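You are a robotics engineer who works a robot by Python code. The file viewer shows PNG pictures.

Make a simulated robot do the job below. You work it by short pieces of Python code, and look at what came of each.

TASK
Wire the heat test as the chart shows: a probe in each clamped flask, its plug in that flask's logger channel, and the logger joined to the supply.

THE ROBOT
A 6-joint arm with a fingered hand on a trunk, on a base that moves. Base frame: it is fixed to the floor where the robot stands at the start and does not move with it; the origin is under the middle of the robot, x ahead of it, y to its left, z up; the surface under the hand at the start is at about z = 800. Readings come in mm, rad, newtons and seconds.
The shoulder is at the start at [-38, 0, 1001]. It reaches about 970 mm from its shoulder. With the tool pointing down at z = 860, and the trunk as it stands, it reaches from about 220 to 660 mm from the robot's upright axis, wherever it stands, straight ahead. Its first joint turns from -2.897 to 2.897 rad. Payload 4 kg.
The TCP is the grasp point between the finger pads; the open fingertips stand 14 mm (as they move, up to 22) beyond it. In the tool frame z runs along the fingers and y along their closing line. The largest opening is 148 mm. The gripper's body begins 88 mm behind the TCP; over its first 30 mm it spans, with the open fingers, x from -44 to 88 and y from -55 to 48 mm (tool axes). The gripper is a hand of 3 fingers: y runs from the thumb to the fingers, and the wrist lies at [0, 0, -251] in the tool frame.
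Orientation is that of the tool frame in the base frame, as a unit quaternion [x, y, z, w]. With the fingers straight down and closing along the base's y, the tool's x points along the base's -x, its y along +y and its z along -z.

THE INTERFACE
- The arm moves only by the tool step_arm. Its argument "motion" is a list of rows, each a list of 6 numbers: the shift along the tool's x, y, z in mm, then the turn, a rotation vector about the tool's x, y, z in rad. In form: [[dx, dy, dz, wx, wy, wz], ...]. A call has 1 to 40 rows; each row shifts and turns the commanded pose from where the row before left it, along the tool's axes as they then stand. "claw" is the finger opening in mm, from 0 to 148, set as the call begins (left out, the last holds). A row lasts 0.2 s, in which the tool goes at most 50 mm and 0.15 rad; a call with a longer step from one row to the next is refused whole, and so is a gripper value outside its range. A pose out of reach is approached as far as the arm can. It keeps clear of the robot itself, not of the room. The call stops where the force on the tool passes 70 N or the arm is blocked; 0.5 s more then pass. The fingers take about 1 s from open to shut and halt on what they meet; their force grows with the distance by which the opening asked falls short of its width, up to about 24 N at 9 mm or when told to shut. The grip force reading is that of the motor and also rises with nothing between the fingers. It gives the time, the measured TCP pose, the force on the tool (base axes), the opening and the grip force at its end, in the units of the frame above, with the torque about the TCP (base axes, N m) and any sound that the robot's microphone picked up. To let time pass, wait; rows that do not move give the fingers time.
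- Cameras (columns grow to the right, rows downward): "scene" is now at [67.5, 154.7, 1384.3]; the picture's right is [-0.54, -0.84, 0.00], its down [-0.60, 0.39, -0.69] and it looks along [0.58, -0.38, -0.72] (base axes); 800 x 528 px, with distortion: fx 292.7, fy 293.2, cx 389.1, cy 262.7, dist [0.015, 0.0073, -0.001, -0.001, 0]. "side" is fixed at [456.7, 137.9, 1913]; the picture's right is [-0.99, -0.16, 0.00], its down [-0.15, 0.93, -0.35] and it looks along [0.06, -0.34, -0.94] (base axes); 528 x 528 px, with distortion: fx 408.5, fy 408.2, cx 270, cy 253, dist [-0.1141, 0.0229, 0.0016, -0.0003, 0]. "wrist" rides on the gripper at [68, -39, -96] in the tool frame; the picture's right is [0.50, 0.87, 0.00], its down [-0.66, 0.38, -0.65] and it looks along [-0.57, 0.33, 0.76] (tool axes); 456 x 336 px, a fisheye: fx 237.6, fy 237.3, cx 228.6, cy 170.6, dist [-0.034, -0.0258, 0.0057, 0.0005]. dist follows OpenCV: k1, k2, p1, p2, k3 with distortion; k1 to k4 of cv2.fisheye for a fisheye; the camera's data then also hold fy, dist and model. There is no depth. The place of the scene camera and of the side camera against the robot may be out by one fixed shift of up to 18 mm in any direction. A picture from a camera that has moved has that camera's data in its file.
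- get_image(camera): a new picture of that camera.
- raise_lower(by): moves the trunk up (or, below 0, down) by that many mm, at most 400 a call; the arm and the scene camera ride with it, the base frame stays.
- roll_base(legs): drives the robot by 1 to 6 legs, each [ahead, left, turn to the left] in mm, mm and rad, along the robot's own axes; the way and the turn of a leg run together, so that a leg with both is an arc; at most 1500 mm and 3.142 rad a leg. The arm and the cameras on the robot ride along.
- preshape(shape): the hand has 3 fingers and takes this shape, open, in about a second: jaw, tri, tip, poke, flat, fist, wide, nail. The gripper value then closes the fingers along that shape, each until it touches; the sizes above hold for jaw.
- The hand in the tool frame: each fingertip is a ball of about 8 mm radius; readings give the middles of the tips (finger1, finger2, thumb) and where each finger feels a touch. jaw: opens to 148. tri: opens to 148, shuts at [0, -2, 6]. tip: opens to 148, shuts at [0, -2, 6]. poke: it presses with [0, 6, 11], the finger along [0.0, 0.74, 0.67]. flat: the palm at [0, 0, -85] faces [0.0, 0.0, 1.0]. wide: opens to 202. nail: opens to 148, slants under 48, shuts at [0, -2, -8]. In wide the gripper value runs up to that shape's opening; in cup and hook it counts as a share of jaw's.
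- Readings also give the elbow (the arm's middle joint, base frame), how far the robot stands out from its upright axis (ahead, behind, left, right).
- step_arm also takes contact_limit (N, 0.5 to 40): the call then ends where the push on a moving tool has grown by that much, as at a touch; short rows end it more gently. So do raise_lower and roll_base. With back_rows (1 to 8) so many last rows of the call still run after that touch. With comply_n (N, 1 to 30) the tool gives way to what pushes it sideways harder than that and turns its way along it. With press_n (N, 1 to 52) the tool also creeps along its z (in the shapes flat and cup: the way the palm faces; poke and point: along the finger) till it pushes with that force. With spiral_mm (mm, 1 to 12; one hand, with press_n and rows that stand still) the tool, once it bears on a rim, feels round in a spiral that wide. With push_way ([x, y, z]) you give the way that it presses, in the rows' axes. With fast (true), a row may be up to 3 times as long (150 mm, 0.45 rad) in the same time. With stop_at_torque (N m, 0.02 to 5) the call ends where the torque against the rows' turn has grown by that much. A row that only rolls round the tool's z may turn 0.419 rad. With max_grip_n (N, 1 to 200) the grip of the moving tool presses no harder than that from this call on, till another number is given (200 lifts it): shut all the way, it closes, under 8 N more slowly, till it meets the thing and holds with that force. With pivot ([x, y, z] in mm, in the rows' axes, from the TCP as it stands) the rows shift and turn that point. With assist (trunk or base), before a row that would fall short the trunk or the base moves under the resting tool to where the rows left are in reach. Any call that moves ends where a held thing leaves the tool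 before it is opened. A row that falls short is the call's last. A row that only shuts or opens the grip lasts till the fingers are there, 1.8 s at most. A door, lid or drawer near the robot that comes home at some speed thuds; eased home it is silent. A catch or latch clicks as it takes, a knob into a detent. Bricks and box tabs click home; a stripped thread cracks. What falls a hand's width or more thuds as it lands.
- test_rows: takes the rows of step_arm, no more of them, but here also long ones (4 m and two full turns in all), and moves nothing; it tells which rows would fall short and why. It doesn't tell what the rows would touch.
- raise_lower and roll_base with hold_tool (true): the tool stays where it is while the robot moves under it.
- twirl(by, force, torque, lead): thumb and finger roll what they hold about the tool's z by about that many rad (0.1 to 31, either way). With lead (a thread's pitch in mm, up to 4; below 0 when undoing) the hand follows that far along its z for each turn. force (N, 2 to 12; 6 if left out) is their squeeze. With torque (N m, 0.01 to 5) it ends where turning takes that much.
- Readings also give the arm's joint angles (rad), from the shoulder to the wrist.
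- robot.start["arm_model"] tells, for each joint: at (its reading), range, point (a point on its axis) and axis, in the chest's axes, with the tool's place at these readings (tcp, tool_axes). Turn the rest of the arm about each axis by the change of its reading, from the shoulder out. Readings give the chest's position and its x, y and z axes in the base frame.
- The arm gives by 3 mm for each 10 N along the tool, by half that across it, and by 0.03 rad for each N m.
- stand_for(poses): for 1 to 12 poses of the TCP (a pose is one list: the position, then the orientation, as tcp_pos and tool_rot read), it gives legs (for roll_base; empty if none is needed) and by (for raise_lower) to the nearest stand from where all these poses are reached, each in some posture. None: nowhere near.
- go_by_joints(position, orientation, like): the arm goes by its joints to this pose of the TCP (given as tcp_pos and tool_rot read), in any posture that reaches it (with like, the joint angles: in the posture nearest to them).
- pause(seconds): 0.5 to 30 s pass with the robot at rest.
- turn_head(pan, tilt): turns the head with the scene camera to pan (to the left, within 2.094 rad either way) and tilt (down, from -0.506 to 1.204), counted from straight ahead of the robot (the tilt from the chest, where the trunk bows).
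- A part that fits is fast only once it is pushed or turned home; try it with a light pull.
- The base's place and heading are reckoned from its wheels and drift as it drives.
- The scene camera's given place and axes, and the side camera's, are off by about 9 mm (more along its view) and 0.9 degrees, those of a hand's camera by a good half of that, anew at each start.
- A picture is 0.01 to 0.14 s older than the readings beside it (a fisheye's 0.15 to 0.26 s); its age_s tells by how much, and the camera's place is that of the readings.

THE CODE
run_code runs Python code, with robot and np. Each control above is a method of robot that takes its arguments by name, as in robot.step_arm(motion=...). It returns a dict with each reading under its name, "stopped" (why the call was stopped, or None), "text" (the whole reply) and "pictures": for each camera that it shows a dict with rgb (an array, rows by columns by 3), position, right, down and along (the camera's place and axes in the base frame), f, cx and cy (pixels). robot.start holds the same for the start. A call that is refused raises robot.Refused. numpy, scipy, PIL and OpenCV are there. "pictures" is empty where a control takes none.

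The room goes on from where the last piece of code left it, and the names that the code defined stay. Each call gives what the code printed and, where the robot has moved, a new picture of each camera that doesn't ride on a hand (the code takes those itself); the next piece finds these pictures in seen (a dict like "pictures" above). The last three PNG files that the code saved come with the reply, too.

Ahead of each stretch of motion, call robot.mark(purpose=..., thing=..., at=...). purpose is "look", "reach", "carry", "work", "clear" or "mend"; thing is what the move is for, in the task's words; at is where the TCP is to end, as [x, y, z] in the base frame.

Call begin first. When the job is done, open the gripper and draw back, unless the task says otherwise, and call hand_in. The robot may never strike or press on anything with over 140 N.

Request:
begin()

```text
The code runs in /workdir/runs/start0.
time_s: 0.0
tcp_pos: [248.1, -240.9, 1120.1]
tool_rot: [0.0, 1.0, 0.001, 0.0]
force: [0.6, -0.7, -0.4]
torque: [-0.03, 0.0, -0.01]
finger_gap: 147.8
gripper_force: 0.0
shape: jaw
fingertips: [[71.6, 41.0, 5.4], [-71.0, 41.6, 6.8], [0.2, -81.5, 5.7]]
joint angles: [0.859, -0.173, 0.0, 1.73, 0.15, 1.456, -2.438]
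elbow: [20.5, 19.7, 1370.2]
trunk travel left (down, up): [-150.0, 167.0]
robot x, y, heading: [-0.6, 5.3, 0.003]
stands out: [331.0, 316.0, 360.0, 332.0]
chest position: [-66.7, 1.1, 1006.9]
chest axes: [[0.9806, 0.0, -0.196], [0.0, 1.0, 0.0], [0.196, 0.0, 0.9806]]
head pan, tilt: [-0.572, 0.803]
at 0 s; pictures: scene, side
```

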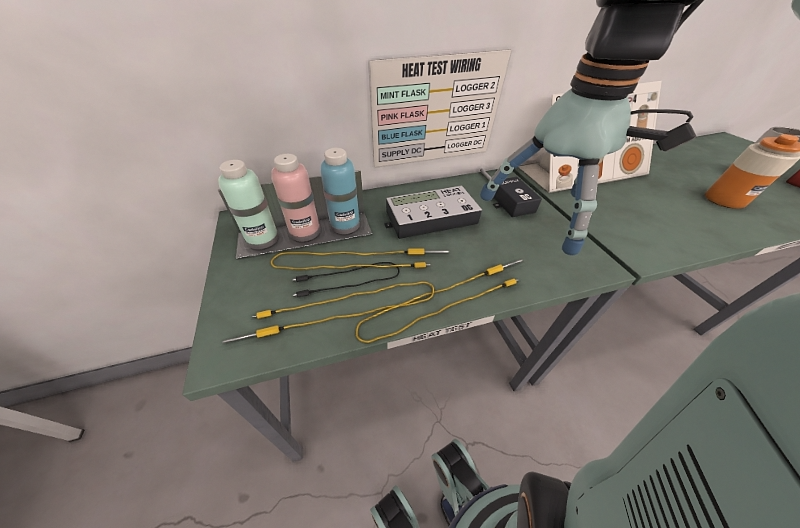

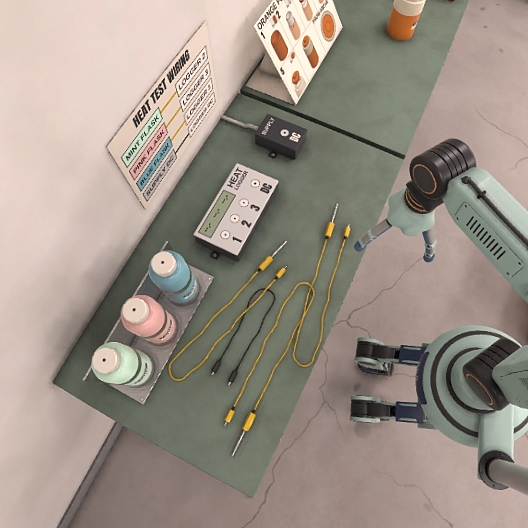

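```python
import numpy as np, cv2, json, os
from PIL import Image
print(robot.start.keys())
for k,v in robot.start.items():
    if k!='pictures': print(k, v)
for k,p in robot.start['pictures'].items():
    print(k,{a:b for a,b in p.items() if a!='rgb'})
def save(rgb,name,box=None,s=3):
    im=Image.fromarray(rgb)
    if box: im=im.crop(box)
    im=im.resize((int(im.width*s),int(im.height*s)),Image.LANCZOS); im.save(name)
S0=robot.start['pictures']
save(S0['scene']['rgb'],'a.png',(190,30,590,400),3.5)
save(S0['side']['rgb'],'b.png',(50,90,410,500),3.5)
w=robot.get_image(camera='wrist')
print(w.keys())
W0=w['pictures']['wrist']
print({a:b for a,b in W0.items() if a!='rgb'})
save(W0['rgb'],'c.png',None,2.5)
```

```text
dict_keys(['stopped', 'text', 'time_s', 'tcp_pos', 'tool_rot', 'force', 'torque', 'finger_gap', 'gripper_force', 'shape', 'fingertips', 'joint angles', 'elbow', 'trunk travel left (down, up)', 'robot x, y, heading', 'stands out', 'chest position', 'chest axes', 'head pan, tilt', 'pictures', 'arm_model'])
stopped None
text time_s: 0.0
tcp_pos: [248.1, -240.9, 1120.1]
tool_rot: [0.0, 1.0, 0.001, 0.0]
force: [0.6, -0.7, -0.4]
torque: [-0.03, 0.0, -0.01]
finger_gap: 147.8
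gripper_force: 0.0
shape: jaw
fingertips: [[71.6, 41.0, 5.4], [-71.0, 41.6, 6.8], [0.2, -81.5, 5.7]]
joint angles: [0.859, -0.173, 0.0, 1.73, 0.15, 1.456, -2.438]
elbow: [20.5, 19.7, 1370.2]
trunk travel left (down, up): [-150.0, 167.0]
robot x, y, heading: [-0.6, 5.3, 0.003]
stands out: [331.0, 316.0, 360.0, 332.0]
chest position: [-66.7, 1.1, 1006.9]
chest axes: [[0.9806, 0.0, -0.196], [0.0, 1.0, 0.0], [0.196, 0.0, 0.9806]]
head pan, tilt: [-0.572, 0.803]
time_s 0.0
tcp_pos [248.1, -240.9, 1120.1]
tool_rot [0.0, 1.0, 0.001, 0.0]
force [0.6, -0.7, -0.4]
torque [-0.03, 0.0, -0.01]
finger_gap 147.8
gripper_force 0.0
shape jaw
fingertips [[71.6, 41.0, 5.4], [-71.0, 41.6, 6.8], [0.2, -81.5, 5.7]]
joint angles [0.859, -0.173, 0.0, 1.73, 0.15, 1.456, -2.438]
elbow [20.5, 19.7, 1370.2]
trunk travel left (down, up) [-150.0, 167.0]
robot x, y, heading [-0.6, 5.3, 0.003]
stands out [331.0, 316.0, 360.0, 332.0]
chest position [-66.7, 1.1, 1006.9]
chest axes [[0.9806, 0.0, -0.196], [0.0, 1.0, 0.0], [0.196, 0.0, 0.9806]]
head pan, tilt [-0.572, 0.803]
arm_model {'at': [0.8594, -0.17331, 0.0, 1.73014, 0.1501, 1.4563, -2.43788], 'range': [[-2.86234, 2.86234], [-1.46608, 2.05949], [0.0, 0.0], [0.03491, 2.56563], [-2.86234, 2.86234], [-2.00713, 2.00713], [-3.00197, 3.00197]], 'point': [[30.0, 0.0, -167.5], [30.0, 0.0, 0.0], [17.4, 14.7, 110.6], [12.3, 20.5, 375.3], [84.1, -62.8, 414.9], [237.6, -240.8, 418.2], [251.3, -240.8, 349.6]], 'axis': [[0.0, 0.0, -1.0], [0.7575, 0.6529, 0.0], [0.0, 0.0, 0.0], [0.7575, 0.6529, 0.0], [0.6528, -0.7574, 0.0141], [0.7476, 0.6471, 0.1495], [0.1961, -0.0001, -0.9806]], 'slides': [False, False, False, False, False, False, False], 'tcp': [286.7, -240.8, 172.4], 'tool_axes': [[-0.9806, 0.0, -0.1961], [0.0, 1.0, -0.0001], [0.1961, -0.0001, -0.9806]]}
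scene {'position': array([  67.5,  154.7, 1384.3]), 'right': array([-0.5421, -0.8403,  0.    ]), 'down': array([-0.6043,  0.3898, -0.6949]), 'along': array([ 0.584 , -0.3767, -0.7191]), 'f': 292.7, 'cx': 389.1, 'cy': 262.7, 'fy': 293.2, 'dist': array([ 0.015 ,  0.0073, -0.001 , -0.001 ,  0.    ]), 'model': 'radial', 'age_s': 0.04}
wrist {'position': array([ 181.1, -280.5, 1214.4]), 'right': array([-4.993e-01,  8.664e-01, -6.000e-04]), 'down': array([0.6554, 0.3782, 0.6538]), 'along': array([ 0.5667,  0.3261, -0.7567]), 'f': 237.6, 'cx': 228.6, 'cy': 170.6, 'fy': 237.3, 'dist': array([-0.034 , -0.0258,  0.0057,  0.0005]), 'model': 'fisheye', 'age_s': 0.198}
side {'position': array([ 456.7,  137.9, 1913. ]), 'right': array([-0.9867, -0.1627,  0.    ]), 'down': array([-0.1527,  0.9259, -0.3454]), 'along': array([ 0.0562, -0.3408, -0.9384]), 'f': 408.5, 'cx': 270.0, 'cy': 253.0, 'fy': 408.2, 'dist': array([-0.1141,  0.0229,  0.0016, -0.0003,  0.    ]), 'model': 'radial', 'age_s': 0.054}
dict_keys(['stopped', 'text', 'taken', 'pictures'])
{'position': array([ 181.1, -280.5, 1214.4]), 'right': array([-4.993e-01,  8.664e-01, -6.000e-04]), 'down': array([0.6554, 0.3782, 0.6538]), 'along': array([ 0.5667,  0.3261, -0.7567]), 'f': 237.6, 'cx': 228.6, 'cy': 170.6, 'fy': 237.3, 'dist': array([-0.034 , -0.0258,  0.0057,  0.0005]), 'model': 'fisheye', 'age_s': 0.198}
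at 0 s; pictures: a.png, b.png, c.png
```

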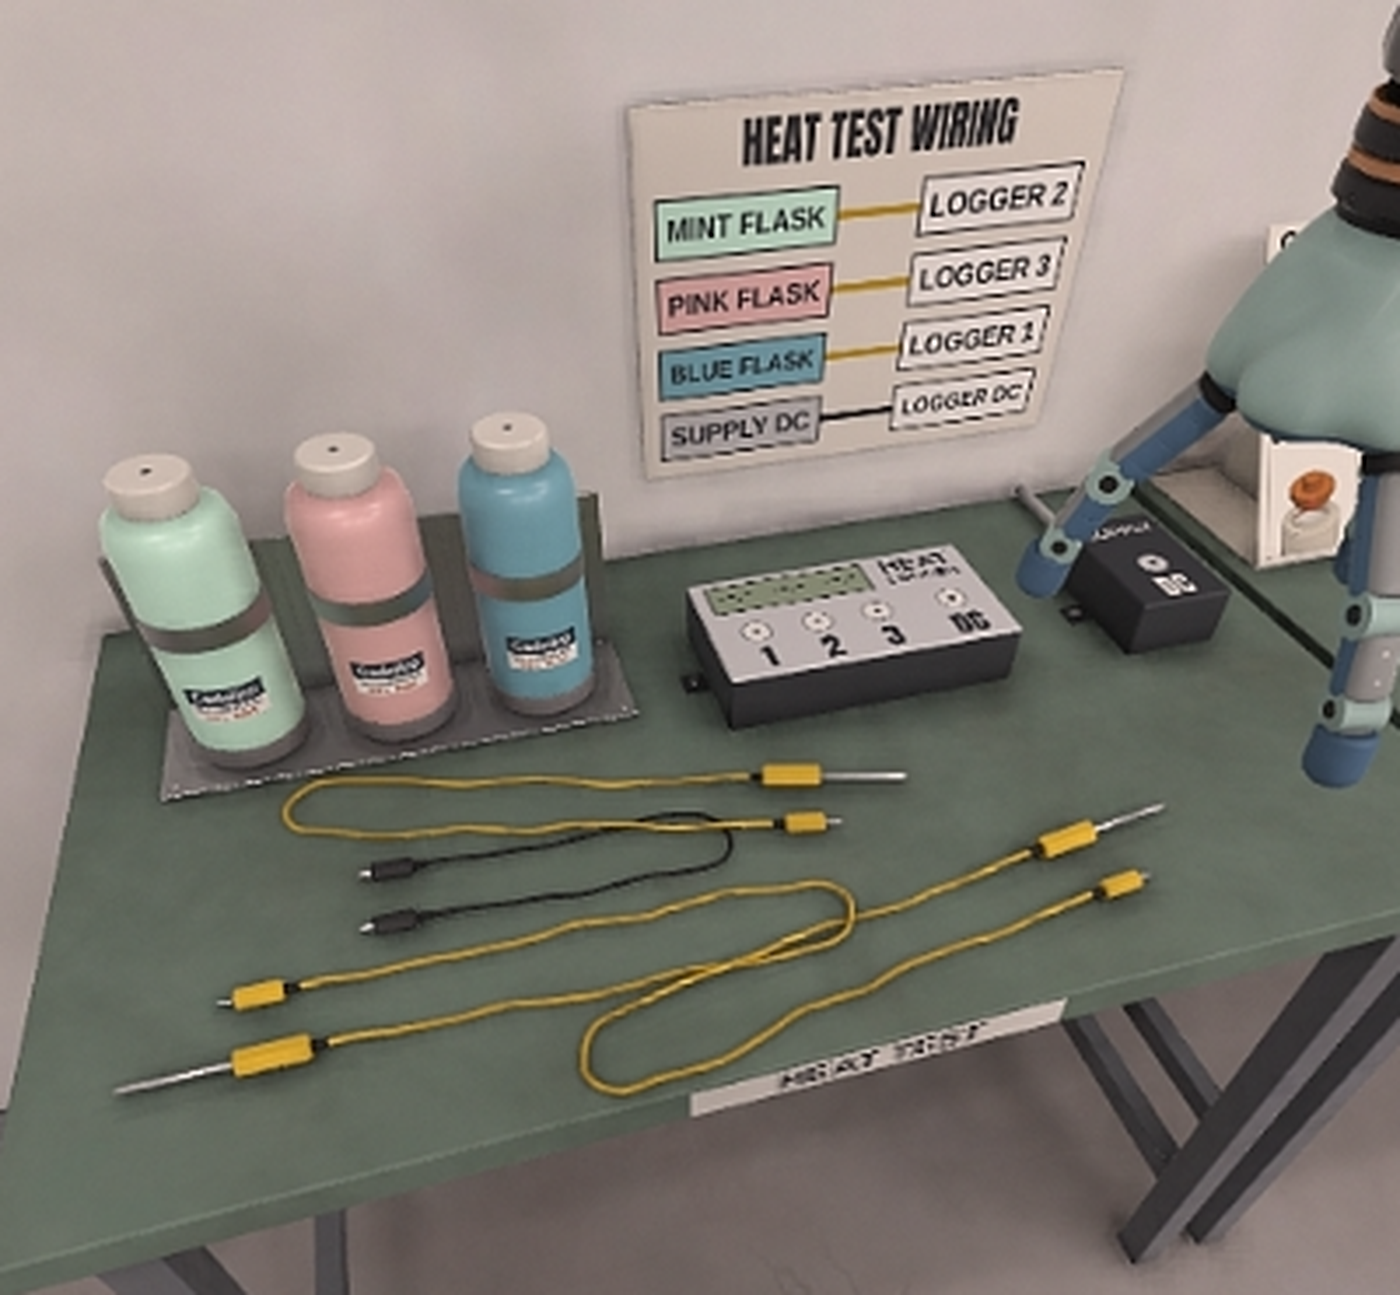

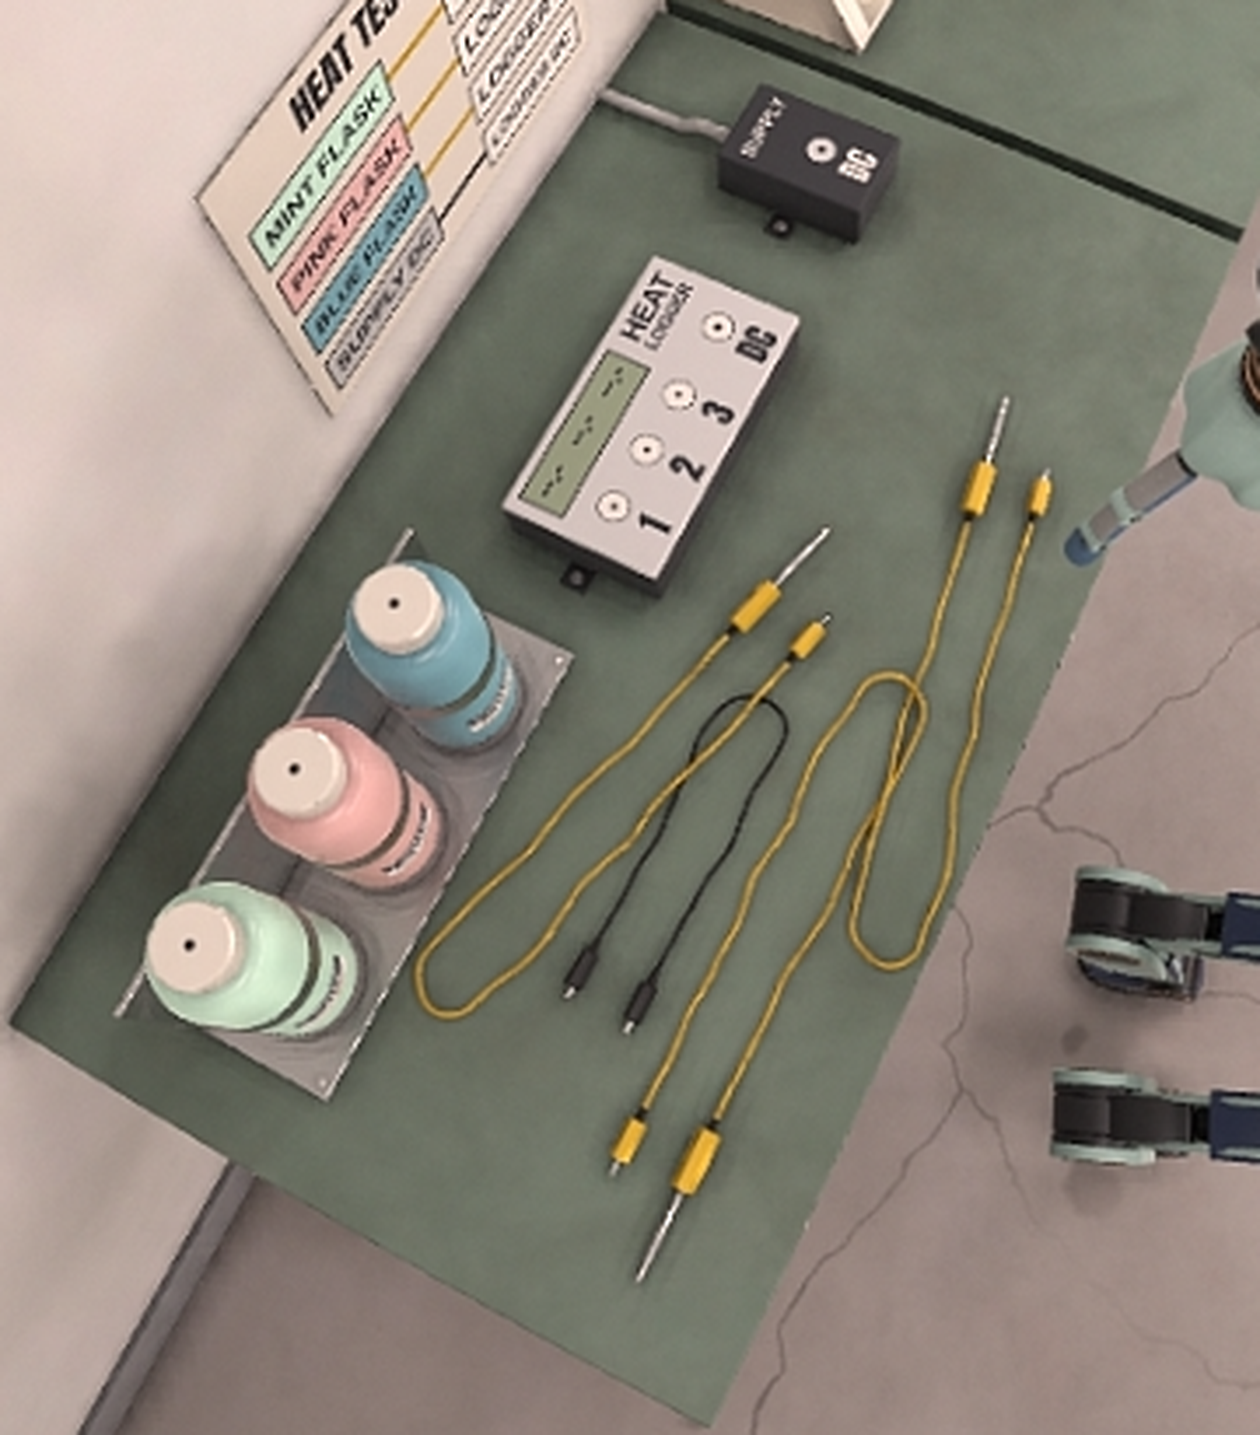

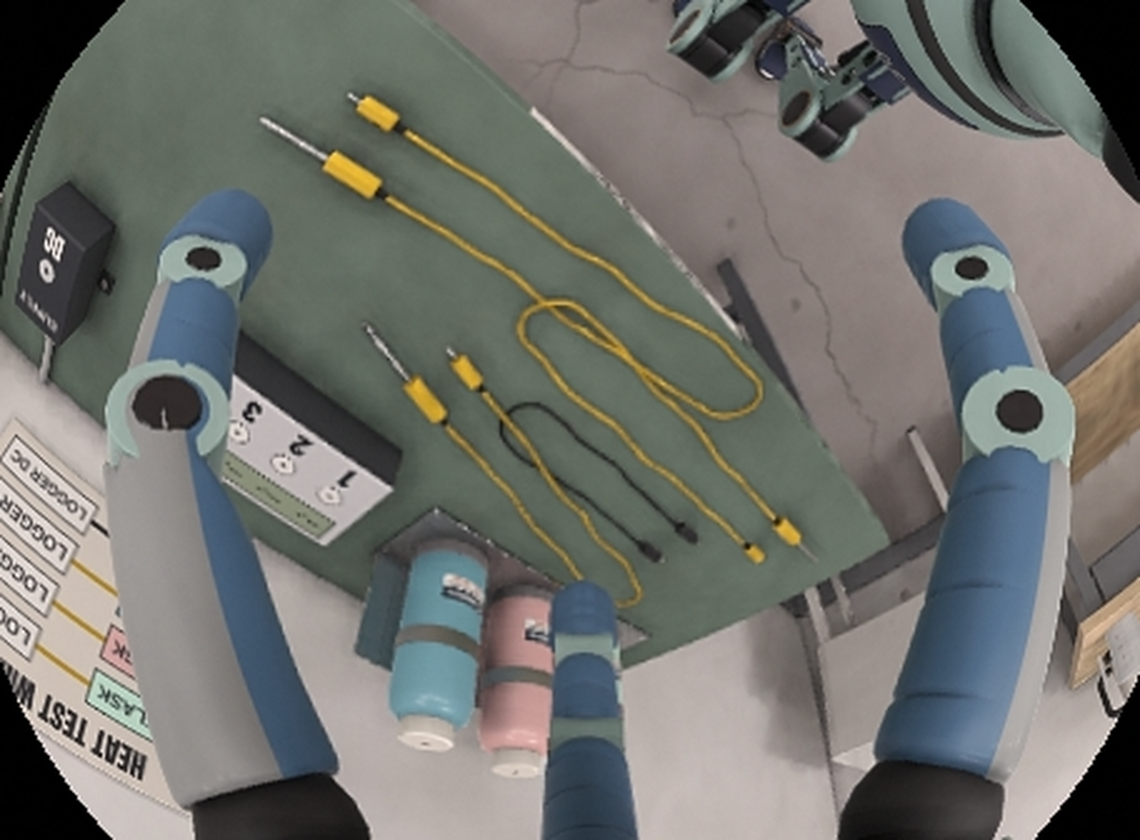

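```python
from scipy.spatial.transform import Rotation as Rot
from scipy.optimize import least_squares
def camR(c): 
    R=np.array([c['right'],c['down'],c['along']],float)
    U,_,Vt=np.linalg.svd(R); return U@Vt
def K(c): return np.array([[c['f'],0,c['cx']],[0,c['fy'],c['cy']],[0,0,1.]])
def proj(c,P):
    P=np.atleast_2d(np.array(P,float)); X=(P-c['position'])@camR(c).T
    if c['model']=='fisheye':
        r=np.hypot(X[:,0],X[:,1]); th=np.arctan2(r,X[:,2]); k=c['dist']
        td=th*(1+k[0]*th**2+k[1]*th**4+k[2]*th**6+k[3]*th**8)
        s=td/np.maximum(r,1e-9)
        return np.stack([c['f']*X[:,0]*s+c['cx'],c['fy']*X[:,1]*s+c['cy']],1)
    uv,_=cv2.projectPoints(X,np.zeros(3),np.zeros(3),K(c),np.array(c['dist'],float)); return uv[:,0]
def ray(c,uv):
    uv=np.array(uv,float).reshape(-1,1,2)
    if c['model']=='fisheye':
        x=(uv[0,0,0]-c['cx'])/c['f']; y=(uv[0,0,1]-c['cy'])/c['fy']; td=np.hypot(x,y); th=td; k=c['dist']
        for _ in range(30): th=td/(1+k[0]*th**2+k[1]*th**4+k[2]*th**6+k[3]*th**8)
        d=np.array([np.sin(th)*x/max(td,1e-9),np.sin(th)*y/max(td,1e-9),np.cos(th)])
    else:
        n=cv2.undistortPointsIter(uv,K(c),np.array(c['dist'],float),None,None,(3,50,1e-9))[0,0]
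        d=np.array([n[0],n[1],1.])
    d=camR(c).T@d; return d/np.linalg.norm(d)
def onz(c,uv,z):
    d=ray(c,uv); return c['position']+d*(z-c['position'][2])/d[2]
def tri(obs):
    A=np.zeros((3,3));b=np.zeros(3)
    for c,uv in obs:
        d=ray(c,uv);M=np.eye(3)-np.outer(d,d);A+=M;b+=M@c['position']
    P=np.linalg.solve(A,b)
    return P,[np.round(proj(c,P)[0]-uv,1) for c,uv in obs]
np.set_printoptions(precision=2,suppress=True,linewidth=160)
def crop(rgb,name,box,s,grid=10):
    im=Image.fromarray(rgb).crop(box); im=im.resize((int(im.width*s),int(im.height*s)),Image.BICUBIC)
    a=np.array(im)
    if grid:
        for x in range((box[0]//grid+1)*grid,box[2],grid):
            X=int((x-box[0]+.5)*s); cv2.line(a,(X,0),(X,8),(255,255,0),1); cv2.putText(a,str(x),(X-12,20),0,0.4,(255,255,0),1)
        for y in range((box[1]//grid+1)*grid,box[3],grid):
            Y=int((y-box[1]+.5)*s); cv2.line(a,(0,Y),(8,Y),(255,255,0),1); cv2.putText(a,str(y),(10,Y+4),0,0.4,(255,255,0),1)
    Image.fromarray(a).save(name); return a
def avg(cam,n=6):
    ps=[robot.get_image(camera=cam)['pictures'][cam] for _ in range(n)]
    p=dict(ps[-1]); p['rgb']=np.mean([q['rgb'] for q in ps],0).round().astype(np.uint8); return p
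SC0=avg('scene');SI0=avg('side');W0=avg('wrist')
def fa(u,v): return (190+u/3.5-.5,30+v/3.5-.5)
def fb(u,v): return (50+u/3.5-.5,90+v/3.5-.5)
def fc(u,v): return (u/2.5-.5,v/2.5-.5)
pts={'mint':[(146,471),(189,945),None],'pink':[(334,449),(294,769),(514,770)],'blue':[(507,428),(394,603),(426,741)],
'L1':[(756,630),(614,506),(331,495)],'L2':[(817,620),(647,449),(284,464)],'L3':[(877,610),(679,394),(239,433)],'LDC':[(951,597),(718,327),None],'SDC':[(1152,563),(821,150),(47,271)],
'Aprobe':[(791,775),(757,606),(426,399)],'Atip':[(906,776),(828,529),(366,326)],'Aplug':[(806,822),(810,640),(466,372)],
'Bprobe':[(273,1055),(697,1160),(787,532)],'Btip':[(116,1091),(639,1279),None],'Bplug':[(258,995),(629,1141),(754,552)],
'Cprobe':[(1068,840),(980,489),(352,175)],'Ctip':[(1163,806),(1006,397),(262,120)],'Cplug':[(1122,884),(1040,497),(377,112)],
'K1':[(392,870),(581,969),(650,550)],'K2':[(393,921),(641,1003),(686,532)],
'tabFL':[None,(711,1426),(889,543)],'tabBL':[(104,635),(12,1022),None],
'logFL':[(733,683),(657,579),(391,488)],'logFR':[(1021,628),(799,319),None],'logBL':[(686,591),(503,507),(325,545)],'logBR':[(951,546),(655,257),None]}
for k,v in pts.items():
    obs=[(c,f(*u)) for c,f,u in zip((SC0,SI0,W0),(fa,fb,fc),v) if u]
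    print(k,*tri(obs))
crop(SI0['rgb'],'a.png',(230,190,370,300),9)
crop(W0['rgb'],'b.png',(90,20,230,180),8)
crop(SI0['rgb'],'c.png',(190,340,290,470),9)
```

```text
mint [ 817.46  115.6  1044.07] [array([-0.5,  0.1]), array([ 0.2, -0.5])]
pink [ 788.16   -4.16 1034.54] [array([0.7, 2.4]), array([-0.8, -1.4]), array([0.6, 1.4])]
blue [ 751.1  -120.96 1035.  ] [array([0.6, 2.5]), array([-0.5, -0.6]), array([-0.1,  1.8])]
L1 [ 654.93 -284.39  850.86] [array([0.2, 2.1]), array([ 0.1, -0.3]), array([-1. ,  2.2])]
L2 [ 638.67 -338.8   850.41] [array([0.2, 2. ]), array([ 0.1, -0.3]), array([-0.9,  2.1])]
L3 [ 621.46 -391.57  851.7 ] [array([0. , 1.8]), array([ 0.2, -0.2]), array([-1.1,  1.9])]
LDC [ 599.5  -455.53  860.22] [array([-0.4,  0.1]), array([ 0.3, -0.4])]
SDC [ 541.41 -657.92  849.2 ] [array([-0.3,  1.9]), array([ 0.5, -0.4]), array([-1.2,  2.1])]
Aprobe [ 529.96 -234.41  805.15] [array([0.4, 1.7]), array([ 0.1, -0.3]), array([-0.8,  2. ])]
Atip [ 481.01 -311.12  805.41] [array([-0.5,  1.2]), array([ 0.7, -0.3]), array([-1.3,  1.4])]
Aplug [ 482.9  -213.56  804.72] [array([0.2, 1.3]), array([ 0.1, -0.6]), array([-0.3,  1.5])]
Bprobe [504.35 194.26 804.1 ] [array([0.8, 1. ]), array([-0.7, -0.3]), array([0.3, 0.6])]
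Btip [528.5  281.57 812.52] [array([ 0.1, -0.1]), array([-0. ,  0.1])]
Bplug [556.6  189.29 800.26] [array([1. , 1.5]), array([-0.8, -0.6]), array([0.3, 0.9])]
Cprobe [ 359.21 -367.3   807.52] [array([-0.4,  1.1]), array([ 0.8, -0.2]), array([-1.4,  1.6])]
Ctip [ 345.42 -457.68  805.93] [array([-0.7,  1.1]), array([1. , 0.1]), array([-2.1,  1.6])]
Cplug [ 307.46 -369.08  806.01] [array([-0.3,  1.1]), array([ 1. , -0.2]), array([-1.6,  1.9])]
K1 [615.53  73.24 798.  ] [array([0.8, 1.5]), array([-0.4, -0.4]), array([-0.1,  1.2])]
K2 [566.72  90.02 799.52] [array([1.2, 1.7]), array([-0.8, -0.6]), array([0.3, 1.3])]
tabFL [463.3  372.27 788.96] [array([-0.7, -0.5]), array([ 0.6, -0.2])]
tabBL [1040.14  193.09  803.99] [array([-0.2,  0.1]), array([ 0.1, -0.3])]
logFL [ 610.27 -230.68  847.88] [array([0.4, 1.6]), array([-0.2, -0.8]), array([0. , 1.6])]
logFR [ 533.31 -475.51  858.64] [array([-0.6,  0.2]), array([ 0.4, -0.4])]
logBL [ 746.1  -271.05  846.41] [array([0.5, 1.4]), array([-0.2, -0.5]), array([-0.1,  1.3])]
logBR [ 665.82 -516.74  857.54] [array([-0.4,  0.1]), array([ 0.3, -0.4])]
at 0 s; pictures: a.png, b.png, c.png
```

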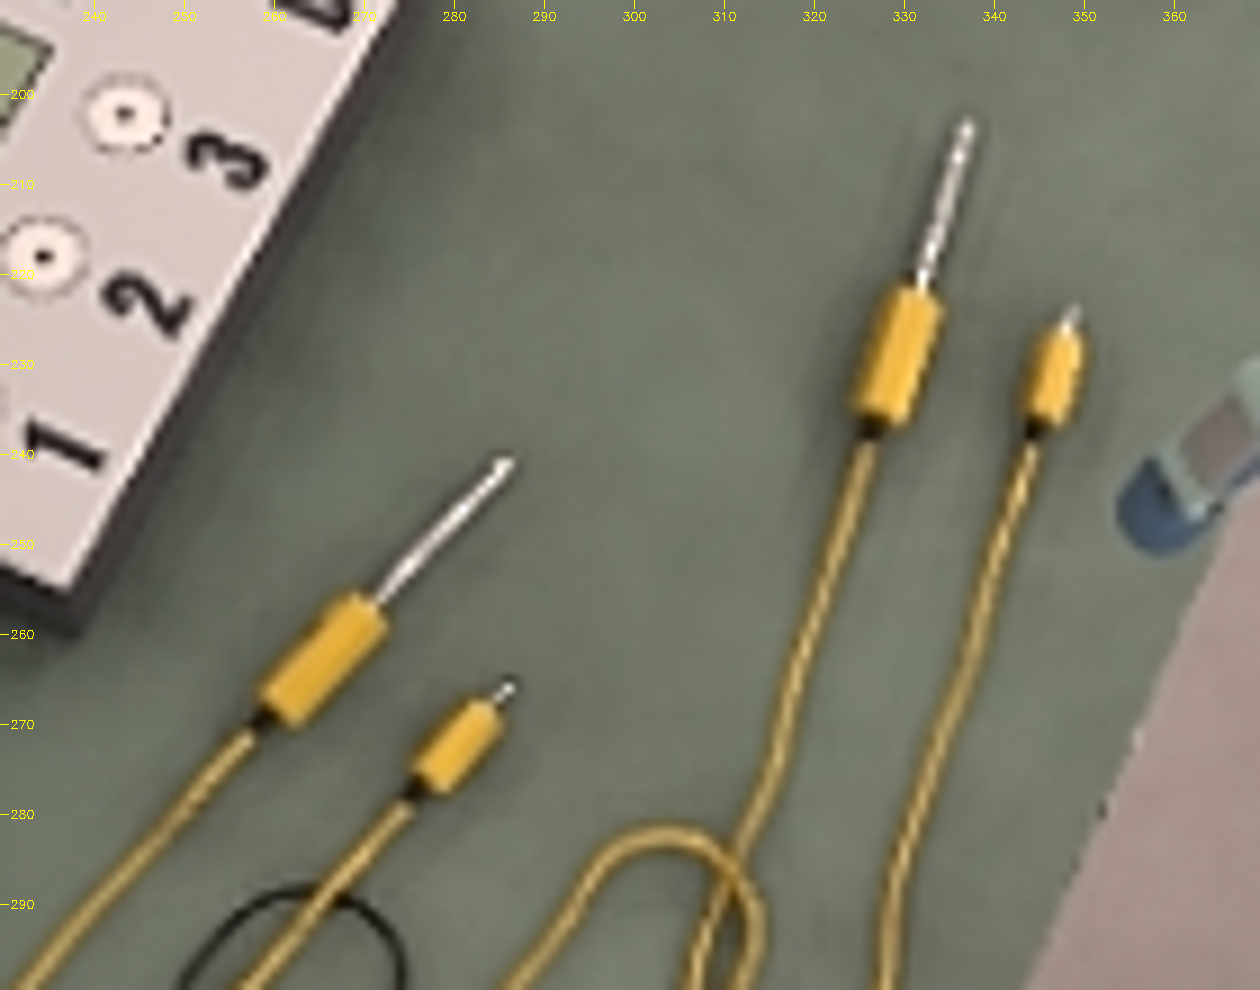

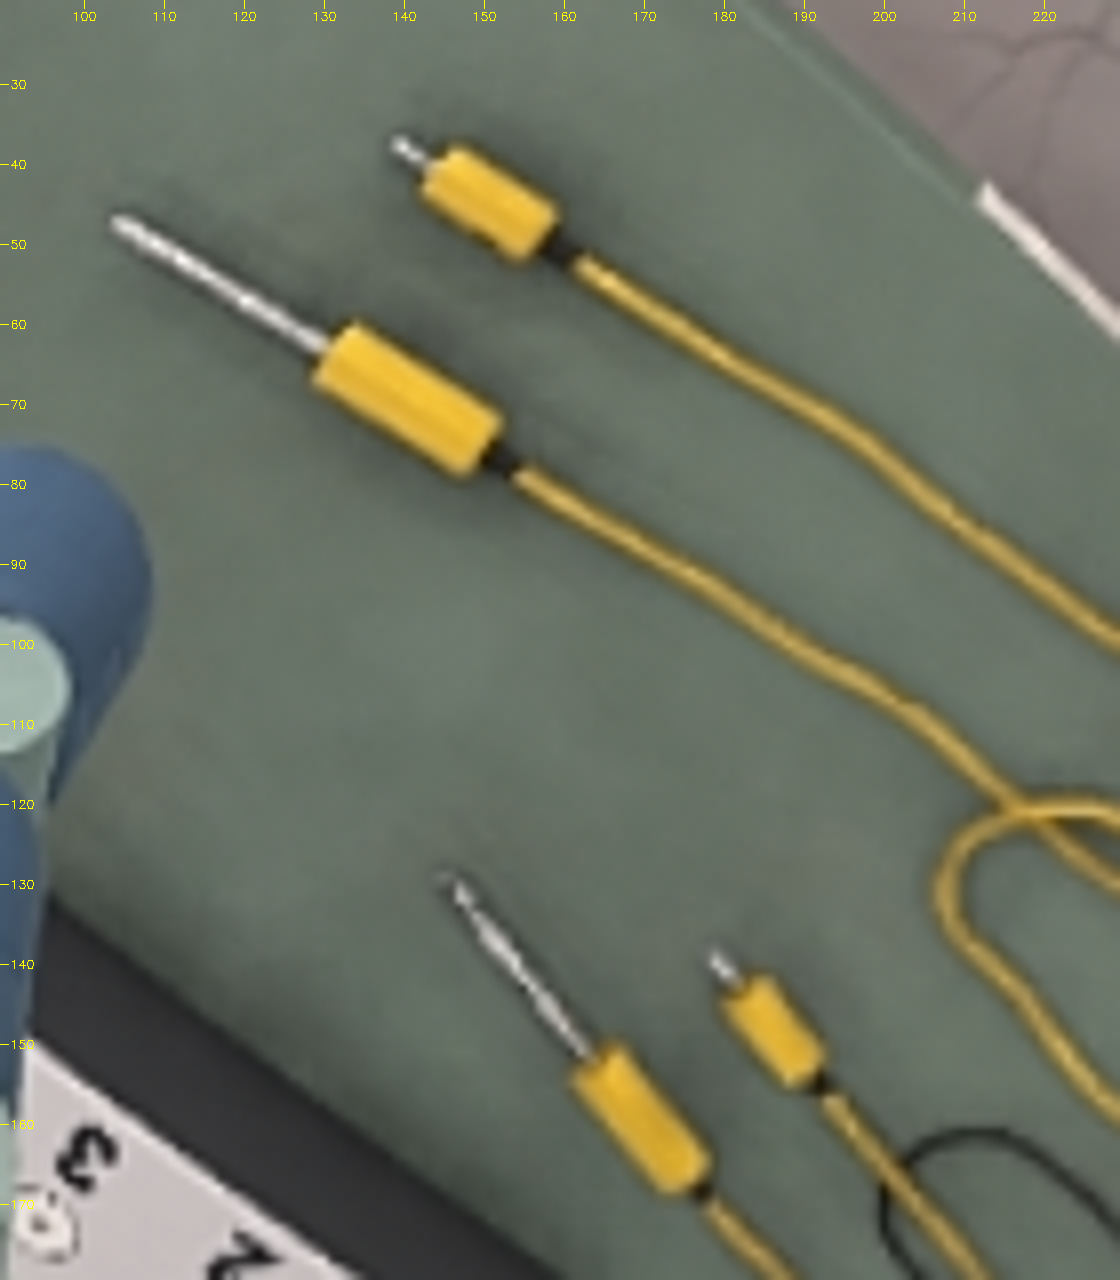

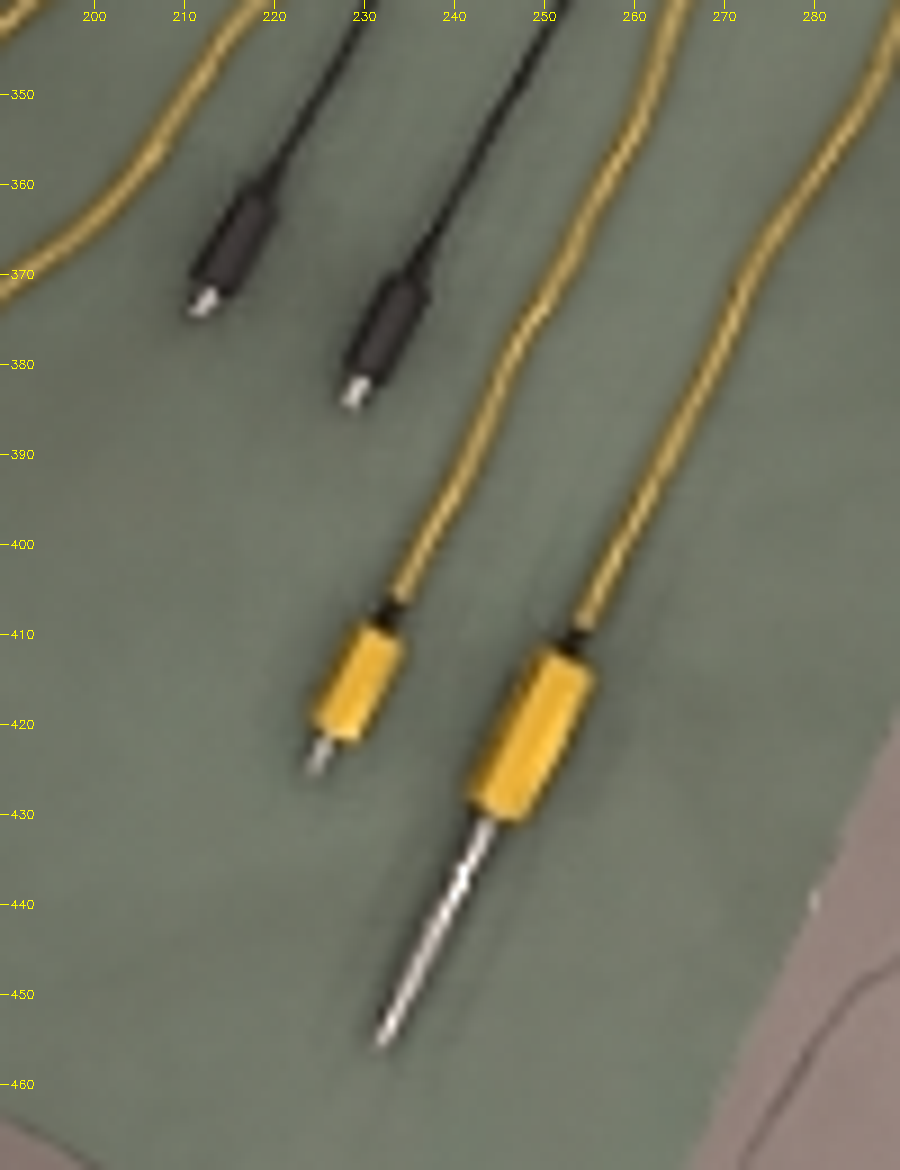

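```python
ang=np.arctan2(-0.299,0.954)
U=np.array([np.cos(ang),np.sin(ang),0]);V=np.array([-np.sin(ang),np.cos(ang),0]);Z=np.array([0,0,1.])
def W(u,v,z): return U*u+V*v+Z*z
def uvz(P): P=np.array(P,float); return np.array([P@U,P@V,P[2]])
def topview(c,z,u0=300,u1=950,v0=-550,v1=520,s=1.3,grid=True):
    us=np.arange(u1,u0,-1/s);vs=np.arange(v1,v0,-1/s)
    uu,vv=np.meshgrid(us,vs,indexing='ij')
    P=uu[...,None]*U+vv[...,None]*V+z*Z
    m=proj(c,P.reshape(-1,3)).reshape(*uu.shape,2).astype(np.float32)
    a=cv2.remap(c['rgb'],m[...,0],m[...,1],cv2.INTER_CUBIC)
    if grid:
        g=50 if s<4 else 10
        for u in range(int(np.ceil(u0/g))*g,int(u1),g):
            y=int((u1-u)*s);cv2.line(a,(0,y),(10,y),(255,255,0),1);cv2.putText(a,str(u),(12,y+4),0,.4,(255,255,0),1)
        for v in range(int(np.ceil(v0/g))*g,int(v1),g):
            x=int((v1-v)*s);cv2.line(a,(x,0),(x,10),(255,255,0),1);cv2.putText(a,str(v),(x-12,22),0,.4,(255,255,0),1)
    return a
Image.fromarray(topview(SI0,805)).save('a.png')
cab={'A':[(735,628),(680,695),(600,775),(530,852),(440,935),(418,975),(440,1018),(480,1000),(540,940),(580,885),(630,840),(690,765),(790,660)],
'B':[(718,1122),(750,1045),(785,975),(830,910),(870,820),(915,740),(925,700),(890,676),(858,695),(820,750),(790,820),(755,875),(715,975),(690,1020),(643,1112)],
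'C':[(968,520),(935,640),(905,720),(890,790),(865,860),(853,925),(885,968),(920,950),(950,860),(955,790),(975,740),(990,660),(1032,520)],
'K':[(597,940),(640,865),(680,800),(697,735),(740,698),(775,705),(785,735),(750,795),(730,850),(685,920),(655,975)]}
for k,v in cab.items():
    P=np.array([onz(SI0,fb(*p),803) for p in v]); print(k,np.linalg.norm(np.diff(P,axis=0),axis=1).sum())
for nm,a,b in [('Bprobe',(251.8,412.5),(244.3,430)),('Bneedle',(244.3,430),(231.8,455.6)),('Bplug',(231.7,409.6),(226.3,421.3)),('Bpin',(226.3,421.3),(224.2,425.5)),('K',(235.5,370),(229.8,381))]:
    print(nm,np.linalg.norm(onz(SI0,a,808)-onz(SI0,b,808)))
crop(SI0['rgb'],'b.png',(270,270,340,380),10)
crop(SC0['rgb'],'c.png',(340,265,460,350),10)
AM=robot.start['arm_model']
```

```text
A 794.7009919551922
B 785.8999196046557
C 790.3359438066711
K 489.90980647787717
Bprobe 46.53463543300976
Bneedle 68.40307168131453
Bplug 31.61415392515314
Bpin 11.44483258433822
K 31.63099709805275
at 0 s; pictures: a.png, b.png, c.png
```

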